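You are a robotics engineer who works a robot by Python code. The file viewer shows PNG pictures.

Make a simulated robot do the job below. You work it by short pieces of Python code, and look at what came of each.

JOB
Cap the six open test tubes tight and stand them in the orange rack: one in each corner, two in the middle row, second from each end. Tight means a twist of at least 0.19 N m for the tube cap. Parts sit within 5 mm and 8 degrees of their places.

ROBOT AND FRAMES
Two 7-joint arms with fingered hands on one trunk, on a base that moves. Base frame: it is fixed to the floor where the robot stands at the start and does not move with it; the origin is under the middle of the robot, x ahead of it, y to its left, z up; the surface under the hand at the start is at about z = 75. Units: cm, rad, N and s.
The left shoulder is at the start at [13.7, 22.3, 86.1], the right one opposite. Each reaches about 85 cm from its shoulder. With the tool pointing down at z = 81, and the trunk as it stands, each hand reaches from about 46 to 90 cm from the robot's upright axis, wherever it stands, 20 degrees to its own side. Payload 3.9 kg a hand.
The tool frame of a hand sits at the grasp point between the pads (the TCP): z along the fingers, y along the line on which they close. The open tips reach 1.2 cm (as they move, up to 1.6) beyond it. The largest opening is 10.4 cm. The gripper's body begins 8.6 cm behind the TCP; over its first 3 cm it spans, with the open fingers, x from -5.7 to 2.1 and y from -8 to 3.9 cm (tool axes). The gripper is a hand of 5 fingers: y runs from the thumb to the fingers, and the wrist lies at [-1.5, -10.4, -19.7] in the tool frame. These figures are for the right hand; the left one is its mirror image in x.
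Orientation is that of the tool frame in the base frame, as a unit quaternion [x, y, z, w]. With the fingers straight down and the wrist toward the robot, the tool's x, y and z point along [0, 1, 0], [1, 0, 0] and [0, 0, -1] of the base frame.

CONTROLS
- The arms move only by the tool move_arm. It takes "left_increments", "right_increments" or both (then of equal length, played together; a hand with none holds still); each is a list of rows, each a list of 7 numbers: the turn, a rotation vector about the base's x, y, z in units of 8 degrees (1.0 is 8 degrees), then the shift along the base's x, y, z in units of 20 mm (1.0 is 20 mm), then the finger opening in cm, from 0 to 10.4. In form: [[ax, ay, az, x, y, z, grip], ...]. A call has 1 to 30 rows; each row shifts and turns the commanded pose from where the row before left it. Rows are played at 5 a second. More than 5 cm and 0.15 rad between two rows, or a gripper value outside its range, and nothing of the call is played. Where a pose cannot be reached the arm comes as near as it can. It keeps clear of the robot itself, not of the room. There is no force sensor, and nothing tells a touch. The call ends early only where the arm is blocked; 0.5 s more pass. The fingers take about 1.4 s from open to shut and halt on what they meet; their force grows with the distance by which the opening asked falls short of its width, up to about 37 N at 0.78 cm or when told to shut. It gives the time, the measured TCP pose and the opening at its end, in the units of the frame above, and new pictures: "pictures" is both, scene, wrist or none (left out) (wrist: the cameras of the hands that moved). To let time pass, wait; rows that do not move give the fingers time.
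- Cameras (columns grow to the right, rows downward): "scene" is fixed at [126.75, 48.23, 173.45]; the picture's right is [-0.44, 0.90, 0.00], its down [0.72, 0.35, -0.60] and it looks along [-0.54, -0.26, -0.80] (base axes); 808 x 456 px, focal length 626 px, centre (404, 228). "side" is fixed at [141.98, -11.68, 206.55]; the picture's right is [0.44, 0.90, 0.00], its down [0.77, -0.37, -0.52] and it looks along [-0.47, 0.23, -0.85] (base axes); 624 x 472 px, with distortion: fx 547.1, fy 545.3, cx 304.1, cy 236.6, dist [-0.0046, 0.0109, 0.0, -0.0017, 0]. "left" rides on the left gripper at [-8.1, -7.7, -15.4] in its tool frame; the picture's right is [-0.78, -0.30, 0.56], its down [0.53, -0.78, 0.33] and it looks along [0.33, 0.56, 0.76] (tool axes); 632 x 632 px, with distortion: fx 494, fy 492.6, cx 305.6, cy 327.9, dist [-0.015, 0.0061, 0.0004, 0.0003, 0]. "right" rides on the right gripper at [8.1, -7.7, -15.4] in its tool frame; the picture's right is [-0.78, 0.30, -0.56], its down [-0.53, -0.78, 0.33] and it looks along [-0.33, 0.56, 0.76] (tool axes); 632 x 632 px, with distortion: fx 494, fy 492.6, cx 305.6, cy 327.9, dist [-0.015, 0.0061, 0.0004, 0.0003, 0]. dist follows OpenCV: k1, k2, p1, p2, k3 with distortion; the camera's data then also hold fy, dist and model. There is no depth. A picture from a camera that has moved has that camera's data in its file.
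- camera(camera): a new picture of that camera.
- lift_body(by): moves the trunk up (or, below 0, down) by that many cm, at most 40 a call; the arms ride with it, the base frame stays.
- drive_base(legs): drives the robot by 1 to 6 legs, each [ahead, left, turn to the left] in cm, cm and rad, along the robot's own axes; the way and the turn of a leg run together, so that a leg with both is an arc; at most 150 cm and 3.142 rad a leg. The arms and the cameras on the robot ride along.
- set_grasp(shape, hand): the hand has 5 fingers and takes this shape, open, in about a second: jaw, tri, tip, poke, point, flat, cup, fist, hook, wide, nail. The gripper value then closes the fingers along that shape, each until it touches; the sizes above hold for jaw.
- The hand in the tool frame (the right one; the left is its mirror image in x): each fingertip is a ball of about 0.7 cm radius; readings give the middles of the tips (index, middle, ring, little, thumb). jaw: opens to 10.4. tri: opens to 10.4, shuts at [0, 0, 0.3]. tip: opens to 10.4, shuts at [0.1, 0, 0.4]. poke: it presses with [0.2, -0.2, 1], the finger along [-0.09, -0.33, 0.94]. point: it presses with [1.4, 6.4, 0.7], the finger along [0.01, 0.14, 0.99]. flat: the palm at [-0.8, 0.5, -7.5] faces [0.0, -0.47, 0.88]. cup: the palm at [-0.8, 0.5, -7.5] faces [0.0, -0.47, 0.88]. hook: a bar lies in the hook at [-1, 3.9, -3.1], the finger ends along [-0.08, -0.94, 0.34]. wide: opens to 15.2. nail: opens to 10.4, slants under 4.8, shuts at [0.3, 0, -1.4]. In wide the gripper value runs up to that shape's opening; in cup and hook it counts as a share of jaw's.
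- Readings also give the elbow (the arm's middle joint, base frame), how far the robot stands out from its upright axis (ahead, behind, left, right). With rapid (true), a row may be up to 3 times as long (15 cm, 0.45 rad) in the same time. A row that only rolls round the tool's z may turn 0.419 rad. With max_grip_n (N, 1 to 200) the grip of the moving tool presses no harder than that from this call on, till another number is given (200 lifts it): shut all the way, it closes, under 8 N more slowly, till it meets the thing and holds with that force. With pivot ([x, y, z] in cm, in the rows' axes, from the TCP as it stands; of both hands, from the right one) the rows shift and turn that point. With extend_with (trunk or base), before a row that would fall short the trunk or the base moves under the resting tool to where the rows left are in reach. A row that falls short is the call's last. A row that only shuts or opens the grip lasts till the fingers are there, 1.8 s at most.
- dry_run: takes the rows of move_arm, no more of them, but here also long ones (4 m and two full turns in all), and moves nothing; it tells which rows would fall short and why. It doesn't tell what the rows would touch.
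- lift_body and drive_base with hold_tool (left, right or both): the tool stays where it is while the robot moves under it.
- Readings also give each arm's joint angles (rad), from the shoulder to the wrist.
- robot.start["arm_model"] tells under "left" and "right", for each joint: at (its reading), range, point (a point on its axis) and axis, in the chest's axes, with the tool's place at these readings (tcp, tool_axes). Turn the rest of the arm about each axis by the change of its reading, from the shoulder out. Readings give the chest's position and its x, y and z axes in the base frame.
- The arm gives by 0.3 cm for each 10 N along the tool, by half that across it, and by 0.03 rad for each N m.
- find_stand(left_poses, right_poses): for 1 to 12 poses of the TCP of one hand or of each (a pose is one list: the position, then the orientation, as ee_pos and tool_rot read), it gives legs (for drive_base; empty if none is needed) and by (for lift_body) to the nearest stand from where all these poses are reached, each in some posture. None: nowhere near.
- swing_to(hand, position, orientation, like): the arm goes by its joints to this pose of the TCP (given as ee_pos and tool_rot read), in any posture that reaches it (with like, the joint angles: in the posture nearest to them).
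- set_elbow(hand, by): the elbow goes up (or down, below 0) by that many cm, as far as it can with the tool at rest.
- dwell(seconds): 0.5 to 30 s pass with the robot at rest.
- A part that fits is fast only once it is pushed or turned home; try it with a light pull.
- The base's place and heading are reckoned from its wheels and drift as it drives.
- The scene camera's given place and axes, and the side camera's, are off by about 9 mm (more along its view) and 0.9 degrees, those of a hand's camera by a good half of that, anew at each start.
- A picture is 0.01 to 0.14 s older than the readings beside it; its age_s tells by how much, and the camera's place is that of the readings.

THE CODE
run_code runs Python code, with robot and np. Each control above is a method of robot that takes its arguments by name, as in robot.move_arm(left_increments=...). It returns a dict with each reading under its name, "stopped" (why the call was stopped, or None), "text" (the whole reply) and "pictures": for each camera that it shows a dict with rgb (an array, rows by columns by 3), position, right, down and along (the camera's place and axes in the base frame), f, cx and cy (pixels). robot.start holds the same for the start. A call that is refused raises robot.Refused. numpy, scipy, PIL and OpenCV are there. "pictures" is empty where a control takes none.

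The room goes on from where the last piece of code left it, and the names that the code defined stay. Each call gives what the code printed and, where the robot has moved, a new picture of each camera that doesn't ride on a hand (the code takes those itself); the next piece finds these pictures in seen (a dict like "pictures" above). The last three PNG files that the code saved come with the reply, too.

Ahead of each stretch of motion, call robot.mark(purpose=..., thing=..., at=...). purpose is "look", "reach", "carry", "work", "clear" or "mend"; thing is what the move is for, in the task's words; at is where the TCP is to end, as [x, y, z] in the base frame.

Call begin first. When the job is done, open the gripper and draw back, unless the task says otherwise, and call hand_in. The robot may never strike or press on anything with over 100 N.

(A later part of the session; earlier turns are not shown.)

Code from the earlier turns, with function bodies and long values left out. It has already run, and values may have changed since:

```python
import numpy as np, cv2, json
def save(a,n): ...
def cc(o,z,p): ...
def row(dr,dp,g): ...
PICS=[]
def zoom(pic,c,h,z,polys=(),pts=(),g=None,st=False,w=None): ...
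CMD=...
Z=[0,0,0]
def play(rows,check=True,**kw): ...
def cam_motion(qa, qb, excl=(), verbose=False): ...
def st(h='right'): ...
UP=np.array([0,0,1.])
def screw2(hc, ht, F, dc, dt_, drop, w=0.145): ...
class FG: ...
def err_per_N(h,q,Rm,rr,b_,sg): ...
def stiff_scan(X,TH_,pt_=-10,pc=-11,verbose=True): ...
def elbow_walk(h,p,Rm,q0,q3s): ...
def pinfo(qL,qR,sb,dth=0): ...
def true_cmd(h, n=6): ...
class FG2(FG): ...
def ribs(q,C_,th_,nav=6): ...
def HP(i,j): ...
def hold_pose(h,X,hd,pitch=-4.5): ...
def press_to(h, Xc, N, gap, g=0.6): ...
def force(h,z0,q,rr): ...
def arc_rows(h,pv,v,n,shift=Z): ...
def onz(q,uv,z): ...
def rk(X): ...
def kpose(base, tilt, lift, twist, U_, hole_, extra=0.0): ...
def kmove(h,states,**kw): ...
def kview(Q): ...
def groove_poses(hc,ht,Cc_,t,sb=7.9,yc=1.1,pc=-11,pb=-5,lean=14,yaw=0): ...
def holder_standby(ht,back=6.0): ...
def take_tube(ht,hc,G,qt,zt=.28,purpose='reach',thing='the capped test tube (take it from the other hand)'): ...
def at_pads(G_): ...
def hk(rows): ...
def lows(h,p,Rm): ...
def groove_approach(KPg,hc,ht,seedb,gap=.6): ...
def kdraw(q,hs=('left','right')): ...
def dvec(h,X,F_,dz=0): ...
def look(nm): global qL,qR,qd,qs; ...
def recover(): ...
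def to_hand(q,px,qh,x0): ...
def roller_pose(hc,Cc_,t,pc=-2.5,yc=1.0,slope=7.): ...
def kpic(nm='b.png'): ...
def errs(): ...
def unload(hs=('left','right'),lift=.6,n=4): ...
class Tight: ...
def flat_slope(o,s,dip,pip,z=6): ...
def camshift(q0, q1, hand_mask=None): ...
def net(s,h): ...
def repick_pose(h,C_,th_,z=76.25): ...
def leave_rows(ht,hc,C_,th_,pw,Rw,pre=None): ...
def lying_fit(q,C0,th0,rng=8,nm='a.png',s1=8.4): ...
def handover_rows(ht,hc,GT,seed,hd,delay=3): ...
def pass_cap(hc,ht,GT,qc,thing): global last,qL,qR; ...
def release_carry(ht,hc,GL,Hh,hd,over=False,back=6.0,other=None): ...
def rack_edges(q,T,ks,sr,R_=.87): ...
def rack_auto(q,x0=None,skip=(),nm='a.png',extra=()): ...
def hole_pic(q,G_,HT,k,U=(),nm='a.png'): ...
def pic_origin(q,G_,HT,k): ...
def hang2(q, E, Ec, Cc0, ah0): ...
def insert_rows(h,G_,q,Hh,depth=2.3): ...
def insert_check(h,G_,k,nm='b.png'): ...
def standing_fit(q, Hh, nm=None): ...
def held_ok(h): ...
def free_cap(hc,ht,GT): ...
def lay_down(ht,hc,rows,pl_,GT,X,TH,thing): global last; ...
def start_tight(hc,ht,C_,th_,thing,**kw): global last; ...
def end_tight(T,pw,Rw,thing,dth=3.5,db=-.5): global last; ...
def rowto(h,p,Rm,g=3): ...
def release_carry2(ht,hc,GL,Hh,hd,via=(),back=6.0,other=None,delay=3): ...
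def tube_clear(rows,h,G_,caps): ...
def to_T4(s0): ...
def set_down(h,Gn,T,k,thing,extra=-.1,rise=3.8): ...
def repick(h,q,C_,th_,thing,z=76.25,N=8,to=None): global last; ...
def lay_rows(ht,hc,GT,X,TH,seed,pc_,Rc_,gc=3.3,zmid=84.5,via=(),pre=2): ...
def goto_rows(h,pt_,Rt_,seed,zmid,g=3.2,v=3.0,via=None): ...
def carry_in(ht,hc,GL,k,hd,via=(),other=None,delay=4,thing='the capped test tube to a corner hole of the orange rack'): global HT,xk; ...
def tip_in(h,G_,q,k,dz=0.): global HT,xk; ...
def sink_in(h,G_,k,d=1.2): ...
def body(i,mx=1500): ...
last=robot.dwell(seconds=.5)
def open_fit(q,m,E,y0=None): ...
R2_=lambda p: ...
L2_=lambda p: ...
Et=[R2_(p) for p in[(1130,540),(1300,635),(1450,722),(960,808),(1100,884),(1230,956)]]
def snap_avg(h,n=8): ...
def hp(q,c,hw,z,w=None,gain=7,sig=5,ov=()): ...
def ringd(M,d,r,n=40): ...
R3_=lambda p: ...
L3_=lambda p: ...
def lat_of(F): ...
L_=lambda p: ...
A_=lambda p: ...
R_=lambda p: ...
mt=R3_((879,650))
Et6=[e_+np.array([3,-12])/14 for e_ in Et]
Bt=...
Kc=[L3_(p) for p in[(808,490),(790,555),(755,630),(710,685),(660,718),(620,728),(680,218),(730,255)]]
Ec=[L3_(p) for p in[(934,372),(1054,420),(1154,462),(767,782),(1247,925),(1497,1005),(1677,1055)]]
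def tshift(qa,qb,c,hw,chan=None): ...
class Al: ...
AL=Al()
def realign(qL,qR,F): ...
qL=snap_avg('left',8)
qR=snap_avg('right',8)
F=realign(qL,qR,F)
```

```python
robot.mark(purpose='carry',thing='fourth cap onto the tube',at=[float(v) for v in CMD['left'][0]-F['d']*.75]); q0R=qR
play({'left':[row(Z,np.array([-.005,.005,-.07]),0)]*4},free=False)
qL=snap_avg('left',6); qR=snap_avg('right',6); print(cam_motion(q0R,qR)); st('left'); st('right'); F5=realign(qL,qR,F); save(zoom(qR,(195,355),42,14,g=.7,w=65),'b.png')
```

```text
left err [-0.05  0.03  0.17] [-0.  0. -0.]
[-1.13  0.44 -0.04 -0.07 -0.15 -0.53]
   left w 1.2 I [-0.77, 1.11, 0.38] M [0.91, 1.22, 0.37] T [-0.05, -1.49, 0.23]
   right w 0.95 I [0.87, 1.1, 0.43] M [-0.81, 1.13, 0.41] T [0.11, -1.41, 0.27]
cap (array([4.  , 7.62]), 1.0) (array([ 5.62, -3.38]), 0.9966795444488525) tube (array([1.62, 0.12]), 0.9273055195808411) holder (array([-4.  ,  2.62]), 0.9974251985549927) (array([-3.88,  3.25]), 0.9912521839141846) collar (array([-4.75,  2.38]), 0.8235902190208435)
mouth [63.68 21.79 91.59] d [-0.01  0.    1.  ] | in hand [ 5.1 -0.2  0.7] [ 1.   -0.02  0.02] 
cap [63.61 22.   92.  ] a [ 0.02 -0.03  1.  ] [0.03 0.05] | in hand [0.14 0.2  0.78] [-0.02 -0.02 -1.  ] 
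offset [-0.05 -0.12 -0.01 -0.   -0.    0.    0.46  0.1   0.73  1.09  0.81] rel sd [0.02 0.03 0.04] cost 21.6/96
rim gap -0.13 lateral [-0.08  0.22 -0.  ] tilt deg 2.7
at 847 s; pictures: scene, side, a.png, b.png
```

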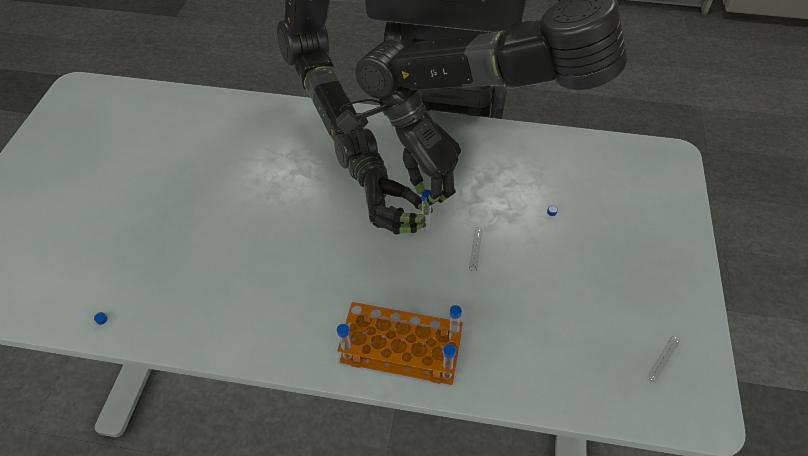

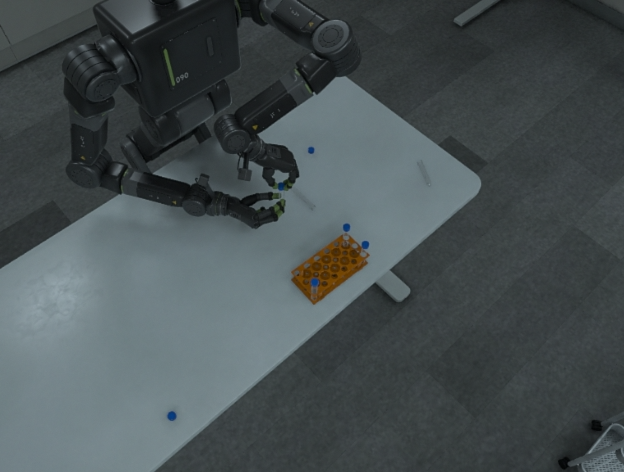

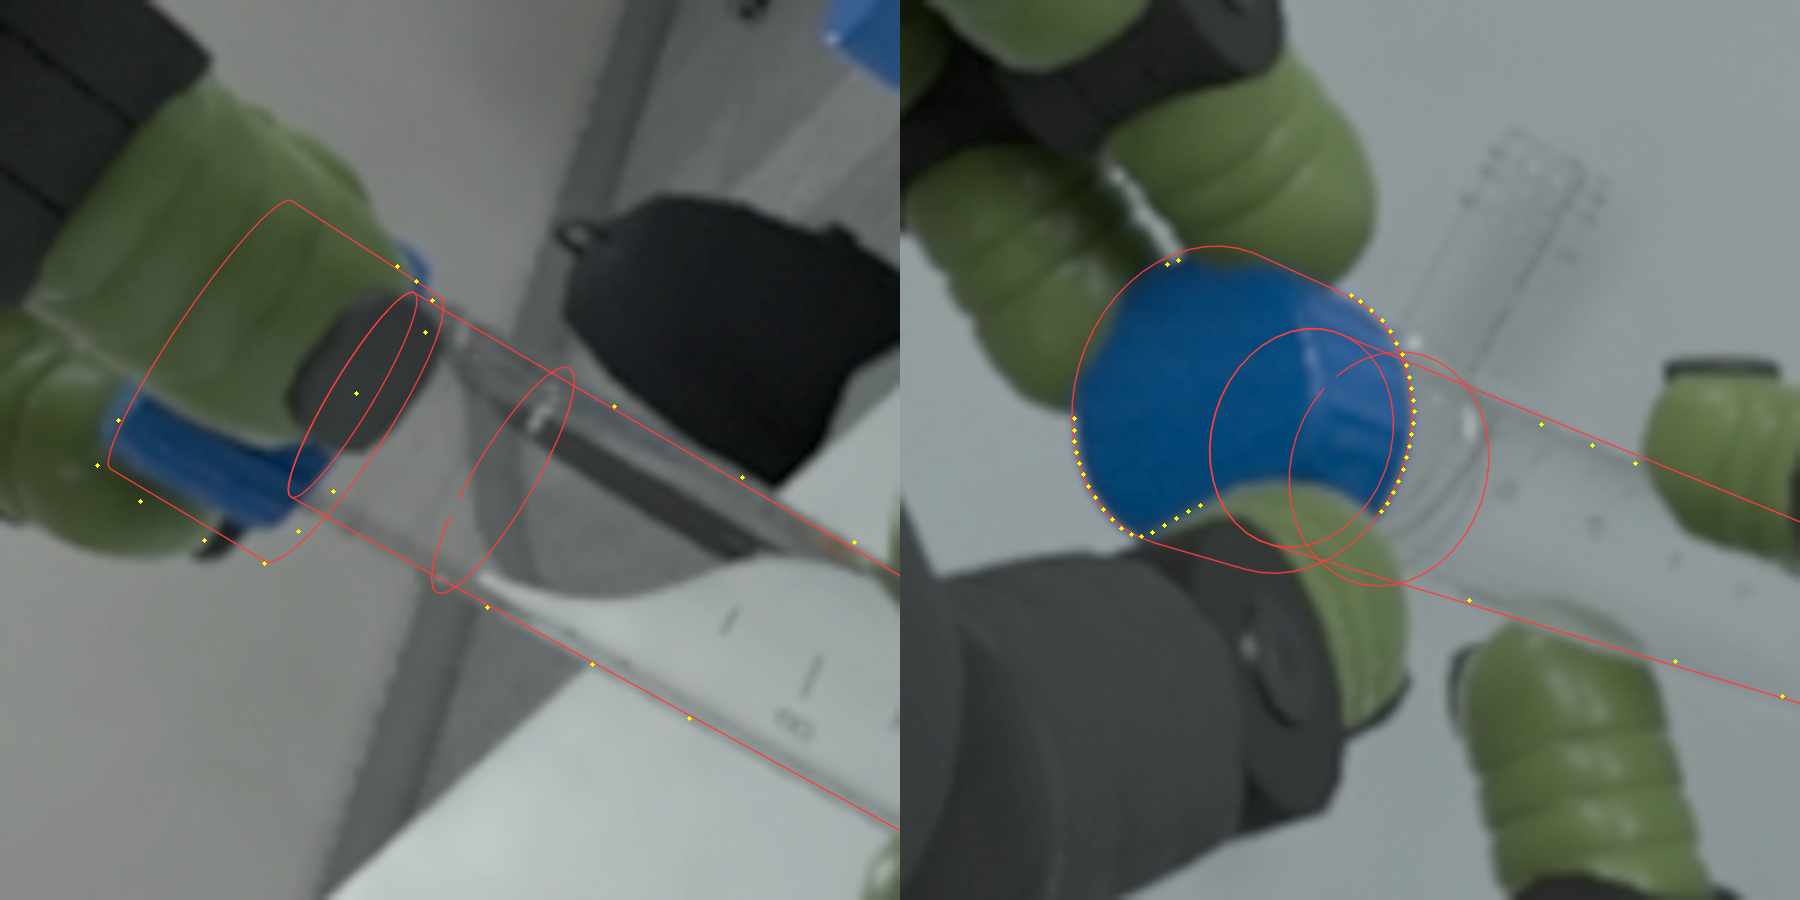

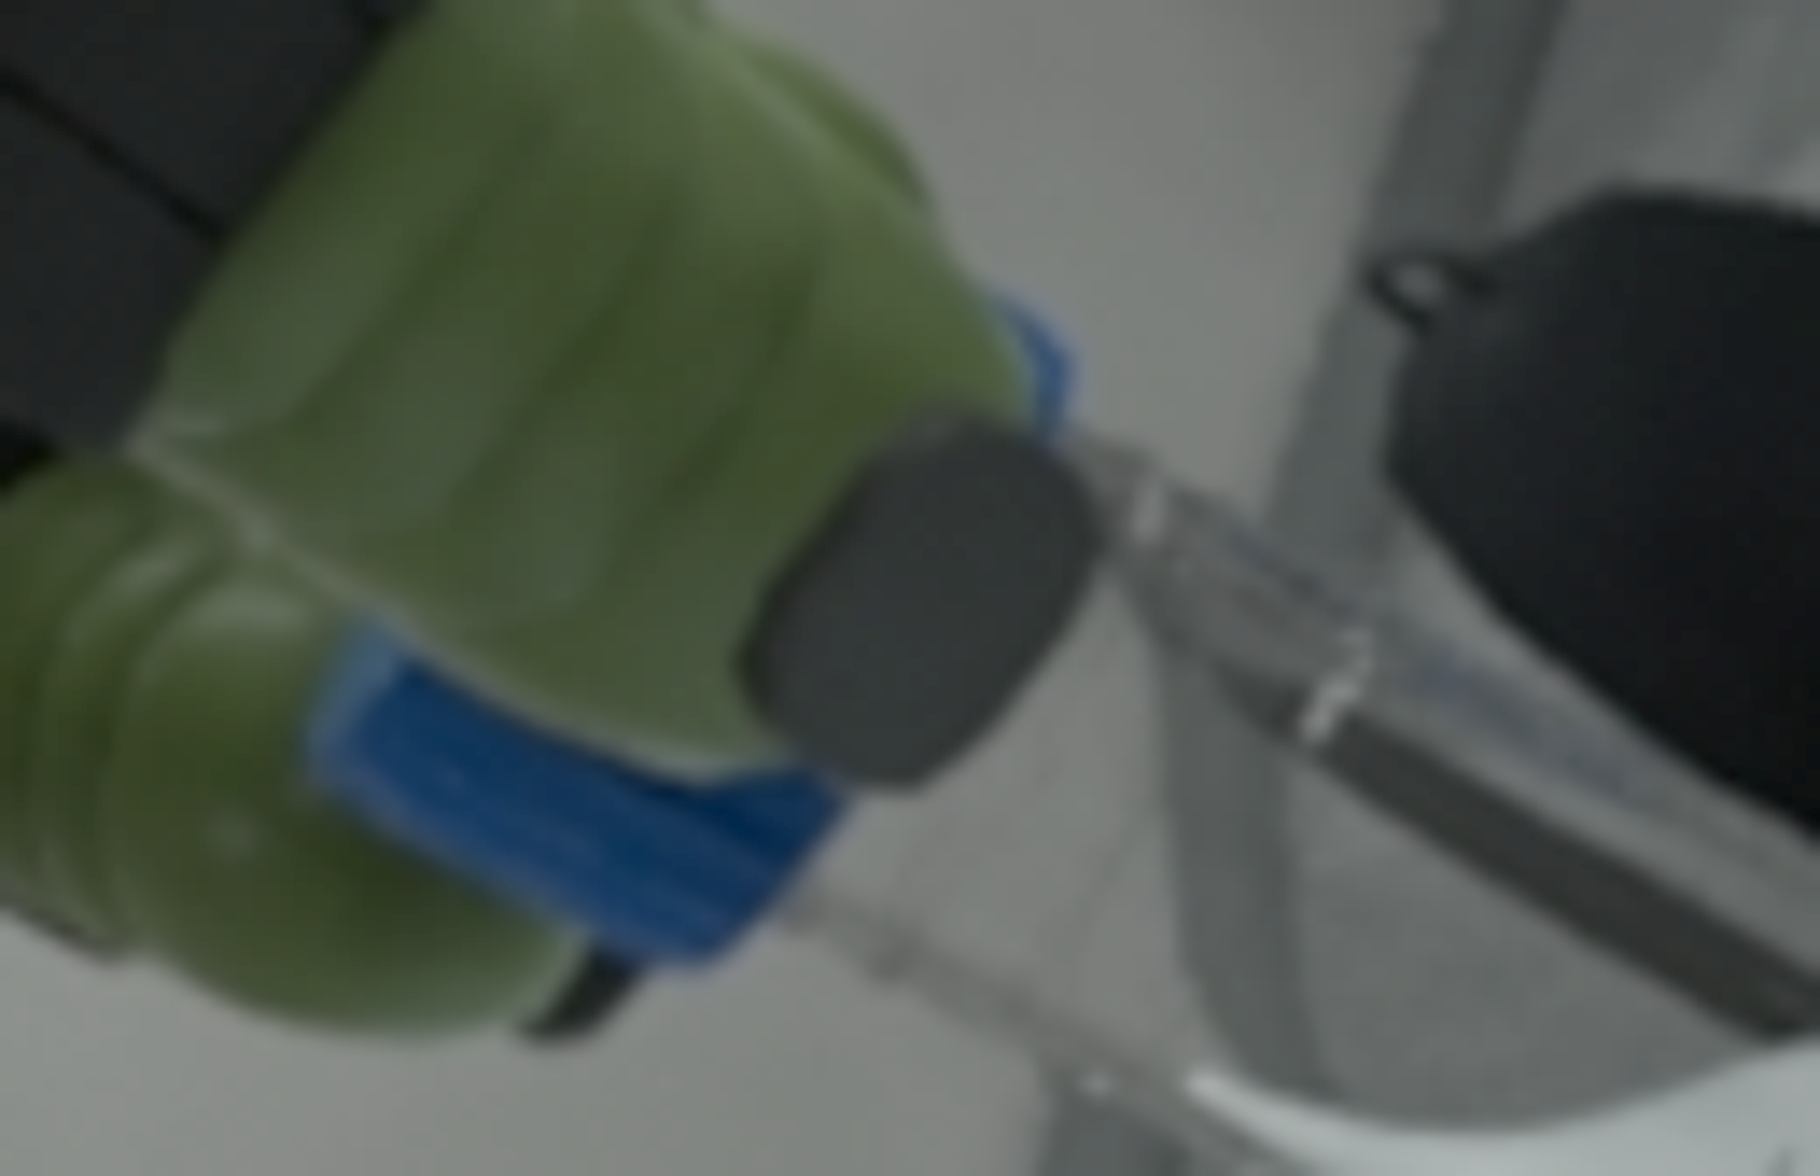

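```python
c_=[(q_['id'],q_['name'],q_['state']['time'],np.round(q_['tool'][0],2).tolist()) for q_ in PICS if q_['name'] in('left','right') and 'tool' in q_ and 314<q_['state']['time']<323]
for x in c_: print(x)
```

```text
(295, 'left', 315.0, [59.64, 41.77, 78.44])
(296, 'left', 318.2, [63.85, 21.64, 94.53])
(297, 'right', 318.2, [63.86, 21.26, 86.63])
(298, 'left', 319.0, [63.85, 21.99, 93.33])
(299, 'right', 319.0, [63.86, 21.26, 86.63])
(300, 'left', 320.2, [63.93, 21.93, 92.41])
(301, 'right', 320.2, [63.83, 21.2, 86.5])
at 847 s; pictures: none, as the robot has not moved
```

```python
save(np.vstack([zoom(PICS[i],(190,352),35,12,g=.7,w=65) for i in(299,301)]),'a.png')
save(np.vstack([hp(PICS[i],(350,425),35,12,w=65,gain=4) for i in(298,300)]),'b.png')
for i in (298,300): print(PICS[i]['state']['left_fingertips'],PICS[i]['tool'][1][:,1])
```

```text
[[-0.99, 1.04, 0.4], [0.77, 1.2, 0.24], [2.51, -0.4, -6.65], [3.67, -0.6, -7.06], [0.06, -1.55, 0.22]] [0.31 0.95 0.02]
[[-0.99, 1.04, 0.4], [0.93, 1.21, 0.33], [2.51, -0.4, -6.65], [3.67, -0.6, -7.06], [0.14, -1.44, 0.34]] [0.31 0.95 0.02]
at 847 s; pictures: a.png, b.png
```

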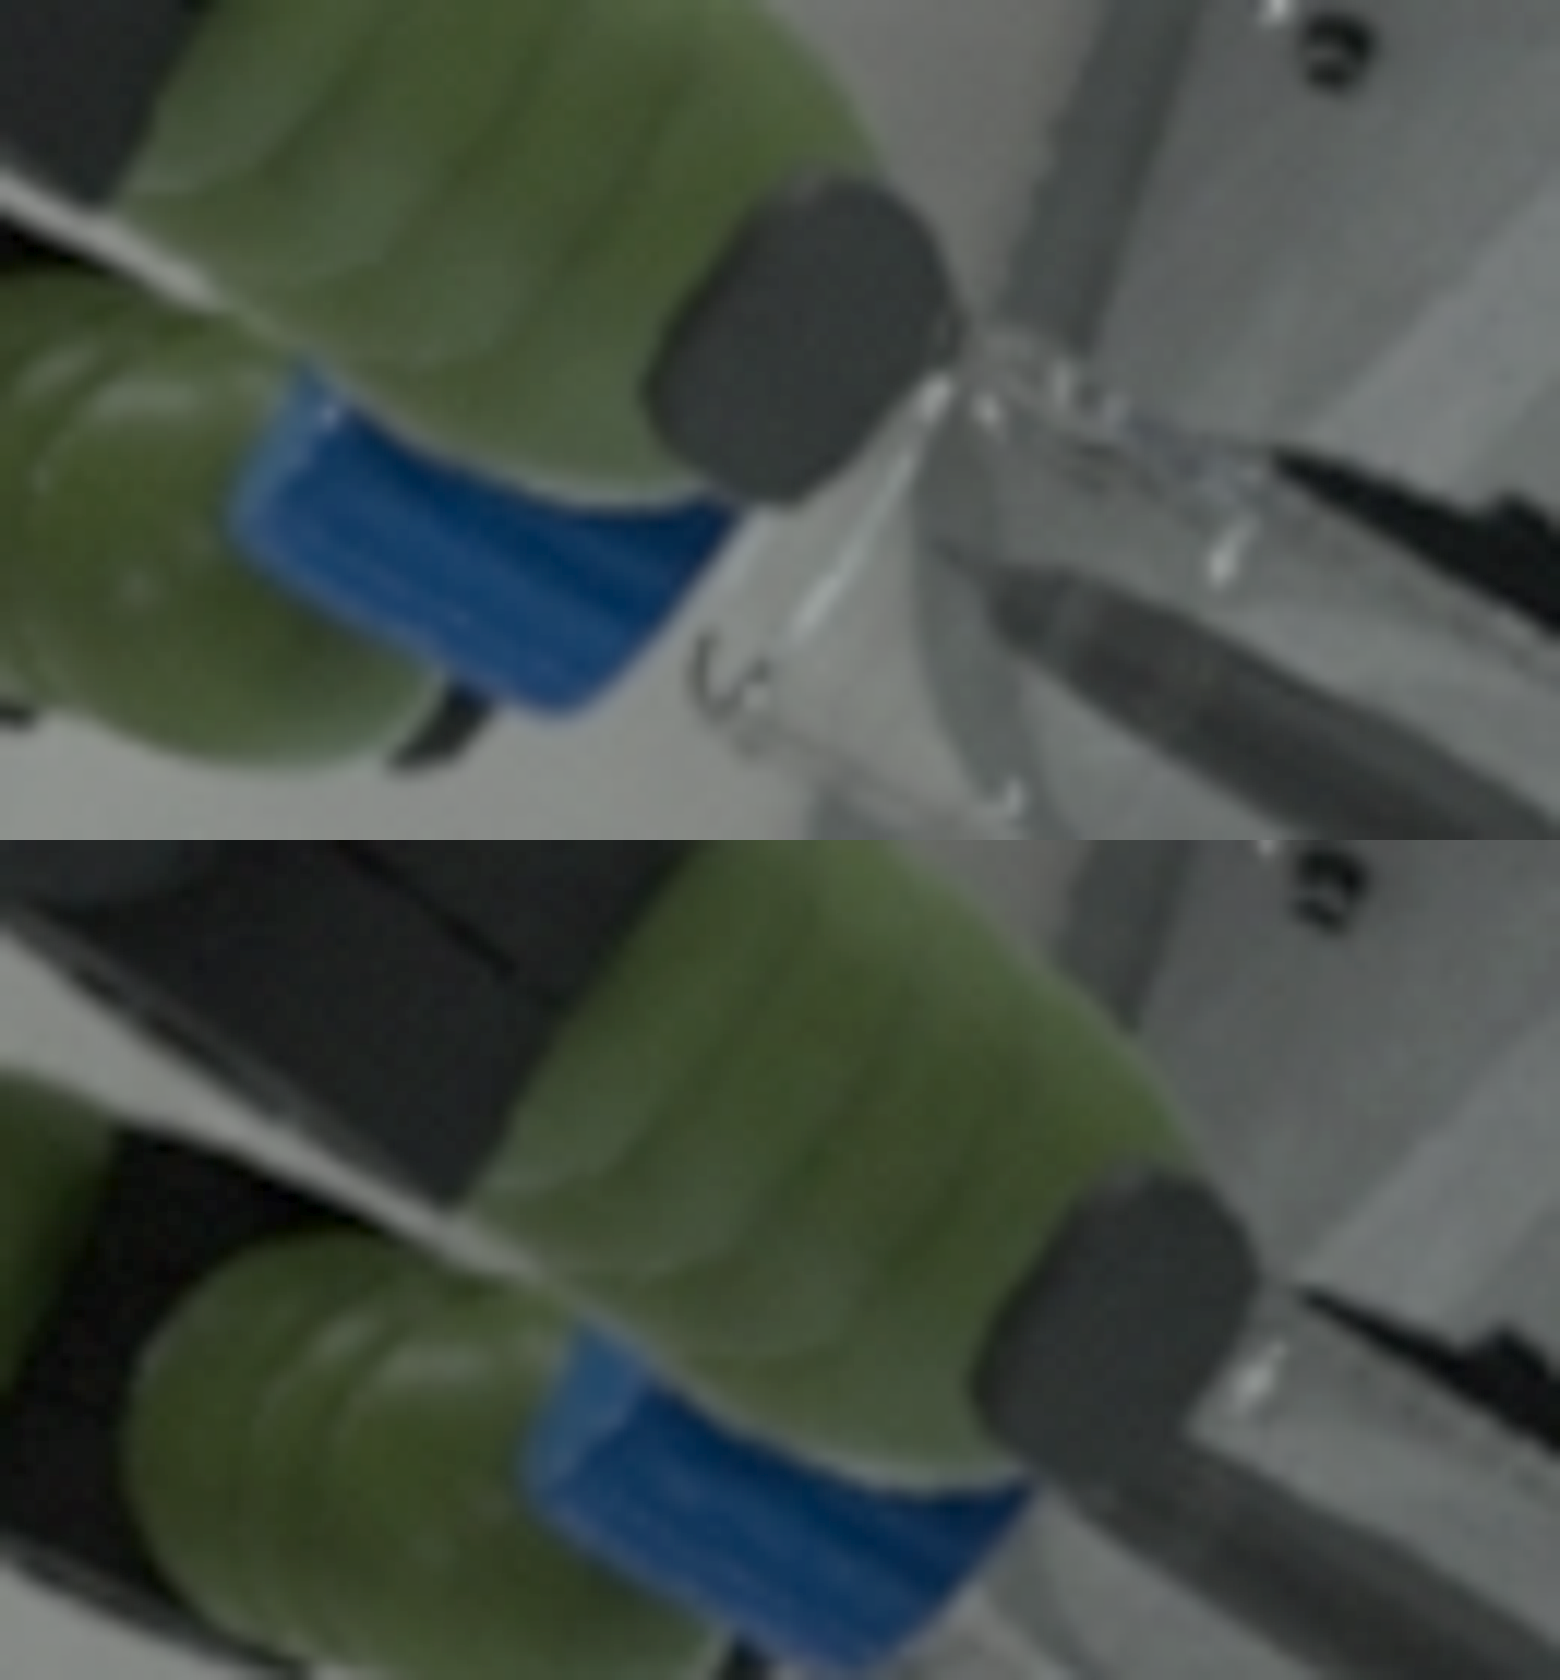

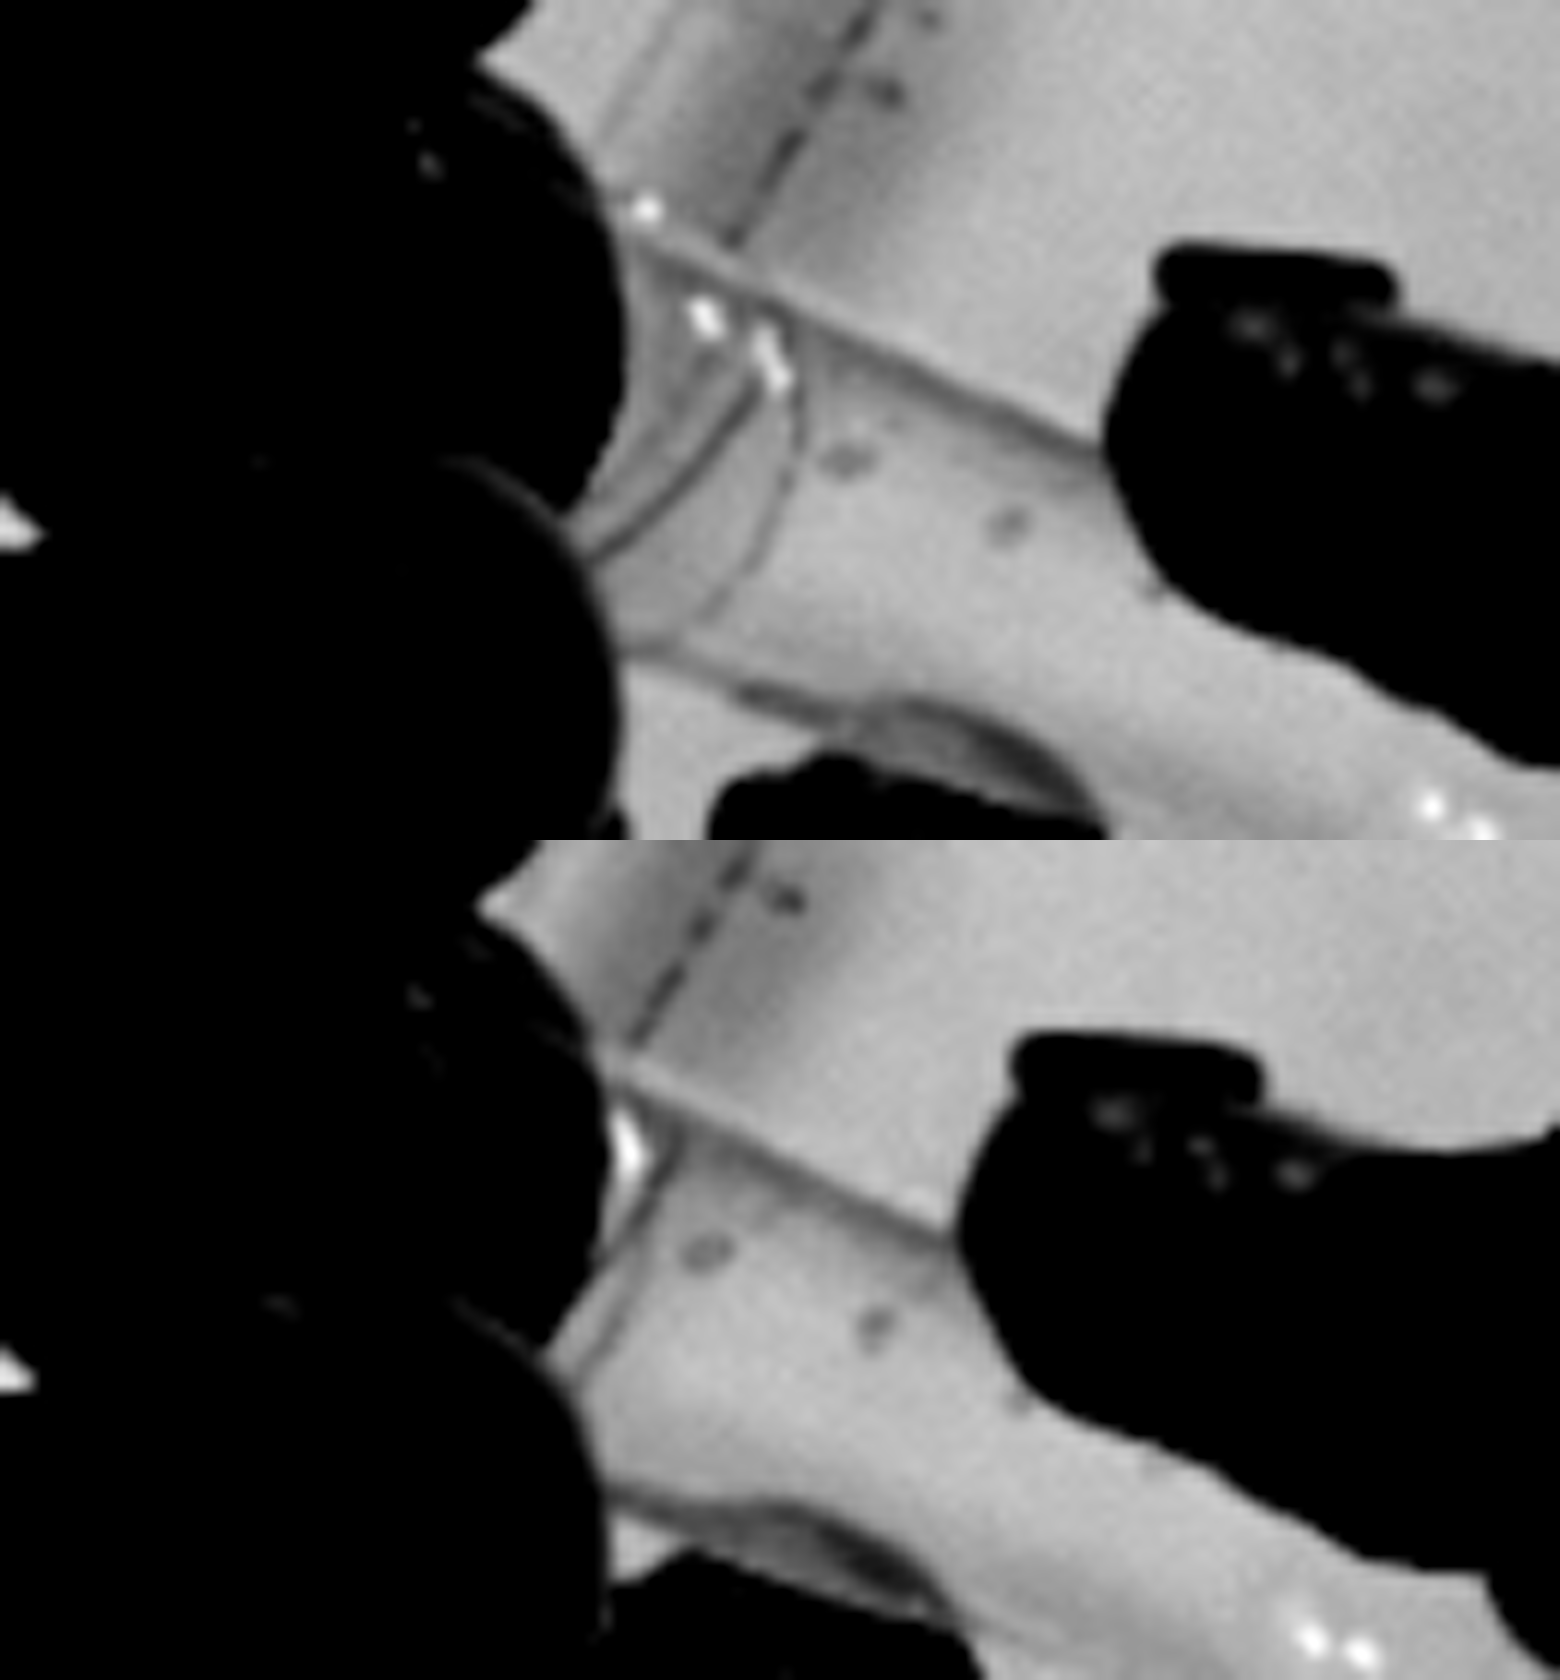

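```python
Ra=lambda p:cc((125,317),12,p); La=lambda p:cc((285,390),12,p); ex_=np.array([.3,-.7])
qa_,qb_=PICS[299],PICS[298]; M0=qa_['tool'][0]+qa_['tool'][1]@[5.2,-.15,.5]
Fa=pair4(qa_,qb_,Ra((835,516)),[Ra(p) for p in[(800,772),(950,842)]],[La(p)+ex_ for p in[(850,348),(960,395),(1080,450)]]+[La(p)-ex_ for p in[(650,655),(760,695),(850,722)]],M0=M0,d0=UP*1.,dprior=.05,Cc0=(0,.06,.65),cprior=.12,Bt=[Ra(p) for p in[(230,515),(570,715),(740,515),(640,640),(330,590),(450,660),(305,365),(262,435)]],Mp=(.3,.2,.3),r0=.73,rs=.01,Kc=[La(p) for p in[(795,390),(797,460),(775,530),(745,580),(710,618)]],ks=(1.09,.81),nm='a.png')
qa_,qb_=PICS[301],PICS[300]
Fb=pair4(qa_,qb_,Ra((862,501)),None,[La(p)+ex_ for p in[(720,310),(830,358),(930,398)]]+[La(p)-ex_ for p in[(620,655),(700,683)]],M0=Fa['M'],d0=Fa['d'],dprior=.03,Cc0=Fa['Cc'],cprior=.12,Bt=[Ra(p) for p in[(525,645),(860,835),(1035,650),(950,760),(640,735),(750,795),(590,480),(555,560)]],Mp=(.3,.2,.3),r0=.73,rs=.01,Kc=[La(p) for p in[(640,420),(615,490),(580,540)]],ks=(1.09,.81),nm='b.png')
```

```text
mouth [63.77 22.05 91.67] d [-0.01 -0.01  1.  ] | in hand [ 5.05 -0.17  0.75] [ 1.   -0.01 -0.02] 
cap [63.79 22.07 92.64] a [-0.01  0.01  1.  ] [0.03 0.03] | in hand [0.1  0.05 0.7 ] [-0.02  0.03 -1.  ] 
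offset [-0.01 -0.01  0.02 -0.   -0.    0.    0.01 -0.23  0.71  1.09  0.81] rel sd [0.03 0.04 0.03] cost 9.9/86
rim gap 0.42 lateral [0.03 0.02 0.  ] tilt deg 1.6
mouth [63.84 22.01 91.49] d [ 0.01 -0.03  1.  ] | in hand [ 4.99 -0.08  0.78] [ 1.    0.01 -0.04] 
cap [63.88 22.03 91.55] a [-0.03  0.02  1.  ] [0.03 0.03] | in hand [0.18 0.11 0.77] [-0.01  0.03 -1.  ] 
offset [ 0.06 -0.07 -0.09 -0.   -0.   -0.    0.   -0.09  0.71  1.09  0.81] rel sd [0.04 0.04 0.03] cost 10.9/83
rim gap -0.48 lateral [ 0.06 -0.01 -0.  ] tilt deg 3.6
at 847 s; pictures: a.png, b.png
```

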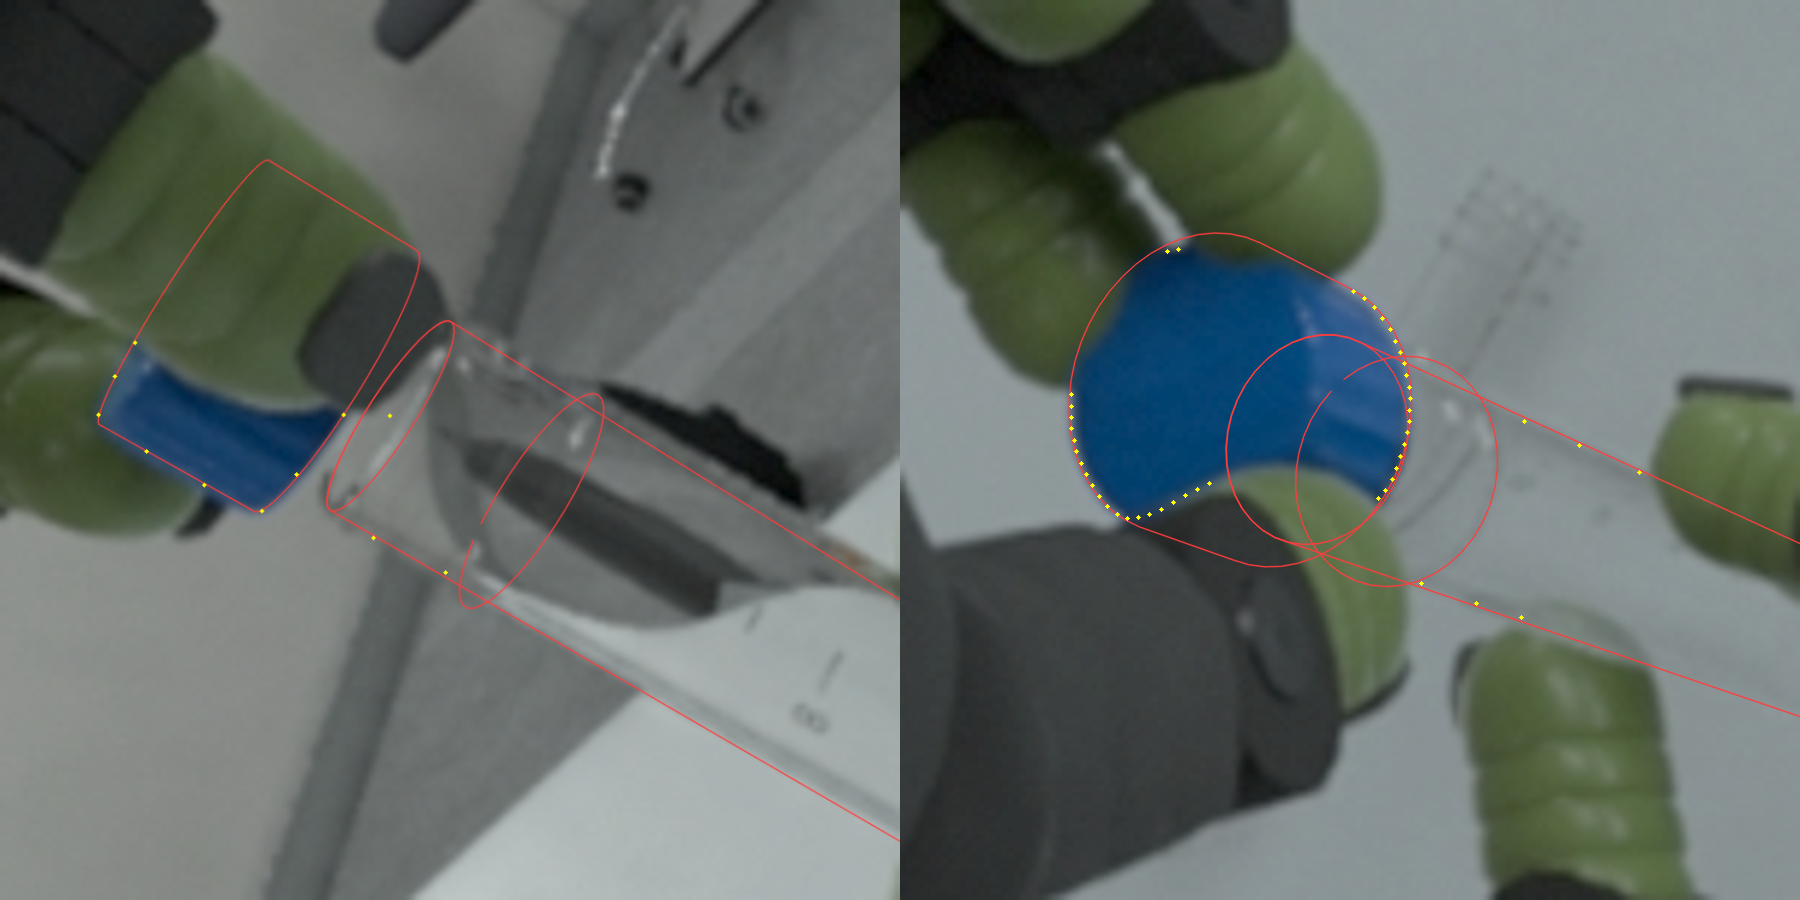

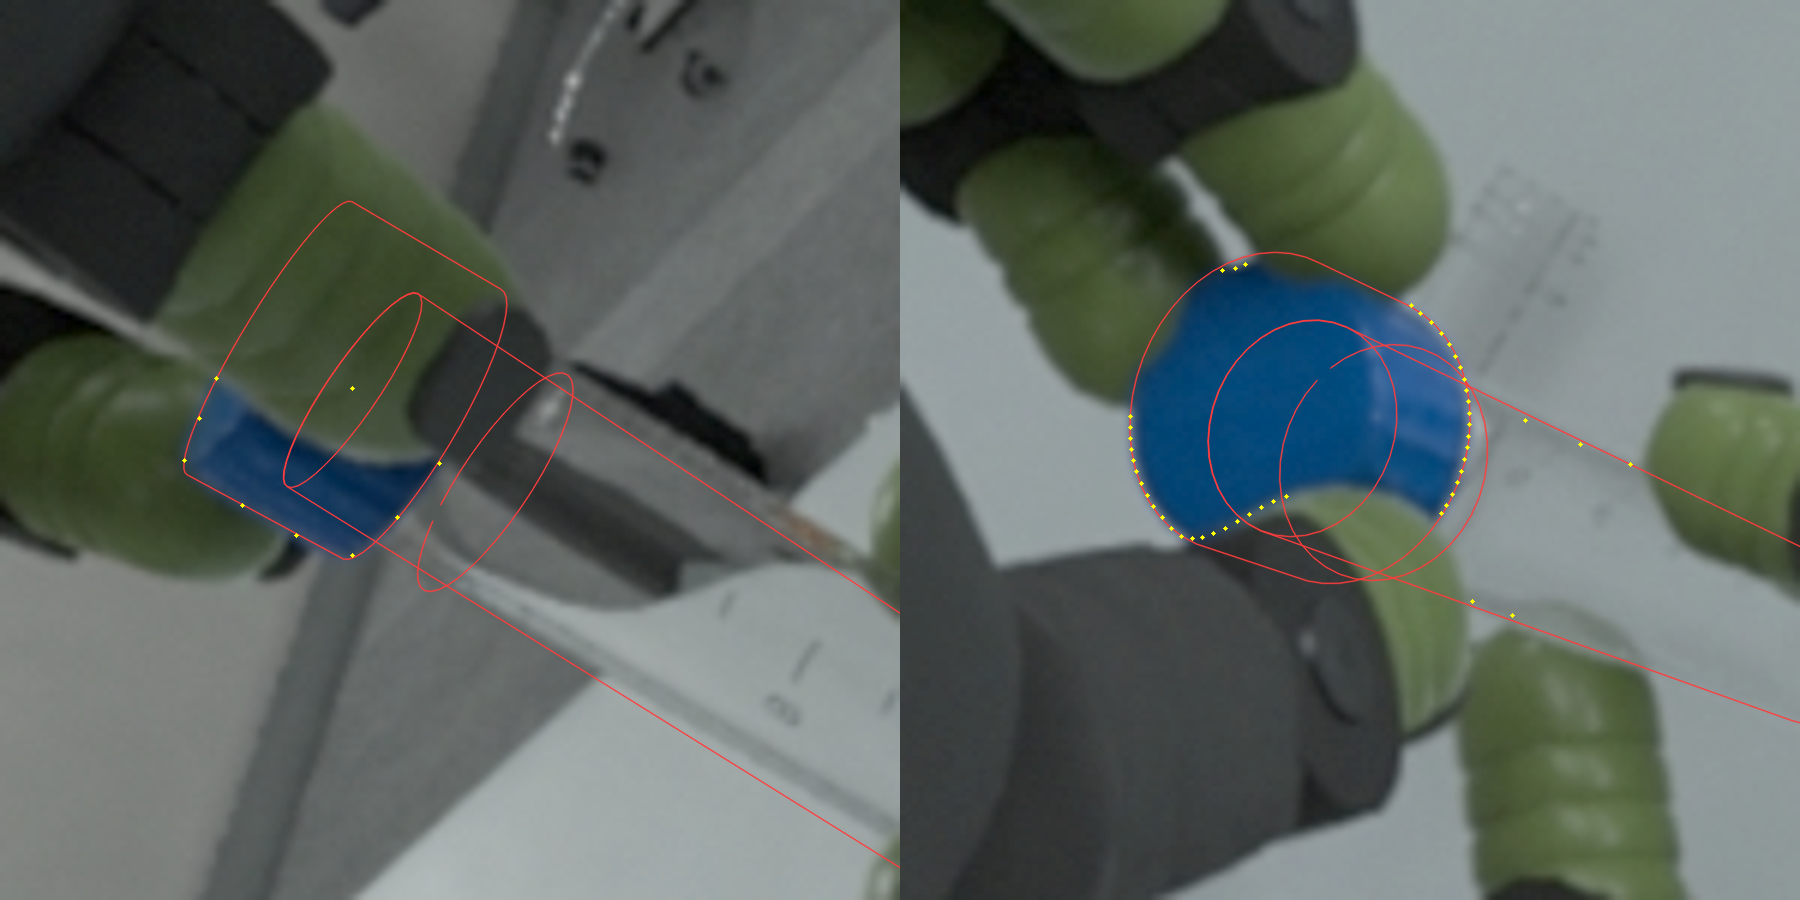

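```python
F['Cc']=np.array([.05,.08,.68]); q1R=qR
robot.mark(purpose='work',thing='fourth cap (turn it lightly so that it finds the neck)',at=[float(v) for v in CMD['left'][0]])
rows=screw2('left','right',F,20,0,.06,w=.06)
for r_ in rows['left']: r_[3]+=.04/2/len(rows['left'])
play(rows,free=False)
qL=snap_avg('left',6); qR=snap_avg('right',6); print(cam_motion(q0R,qR)); st('left'); st('right'); print(last['left_joint angles'])
save(zoom(qR,(195,355),42,14,g=.7,w=65),'a.png'); save(hp(qL,(360,425),40,14,w=65,gain=5),'b.png')
```

```text
left err [0.08 0.06 0.13] [ 0.   -0.    0.01]
[-0.98  0.89 -0.42 -0.12 -0.14 -0.66]
   left w 1.25 I [-0.77, 1.11, 0.38] M [0.91, 1.08, 0.32] T [-0.08, -1.47, 0.27]
   right w 0.95 I [0.87, 1.1, 0.43] M [-0.81, 1.13, 0.41] T [0.11, -1.41, 0.27]
[1.749, 0.073, -2.019, 2.019, 1.19, -1.681, 2.62]
at 849 s; pictures: scene, side, a.png, b.png
```

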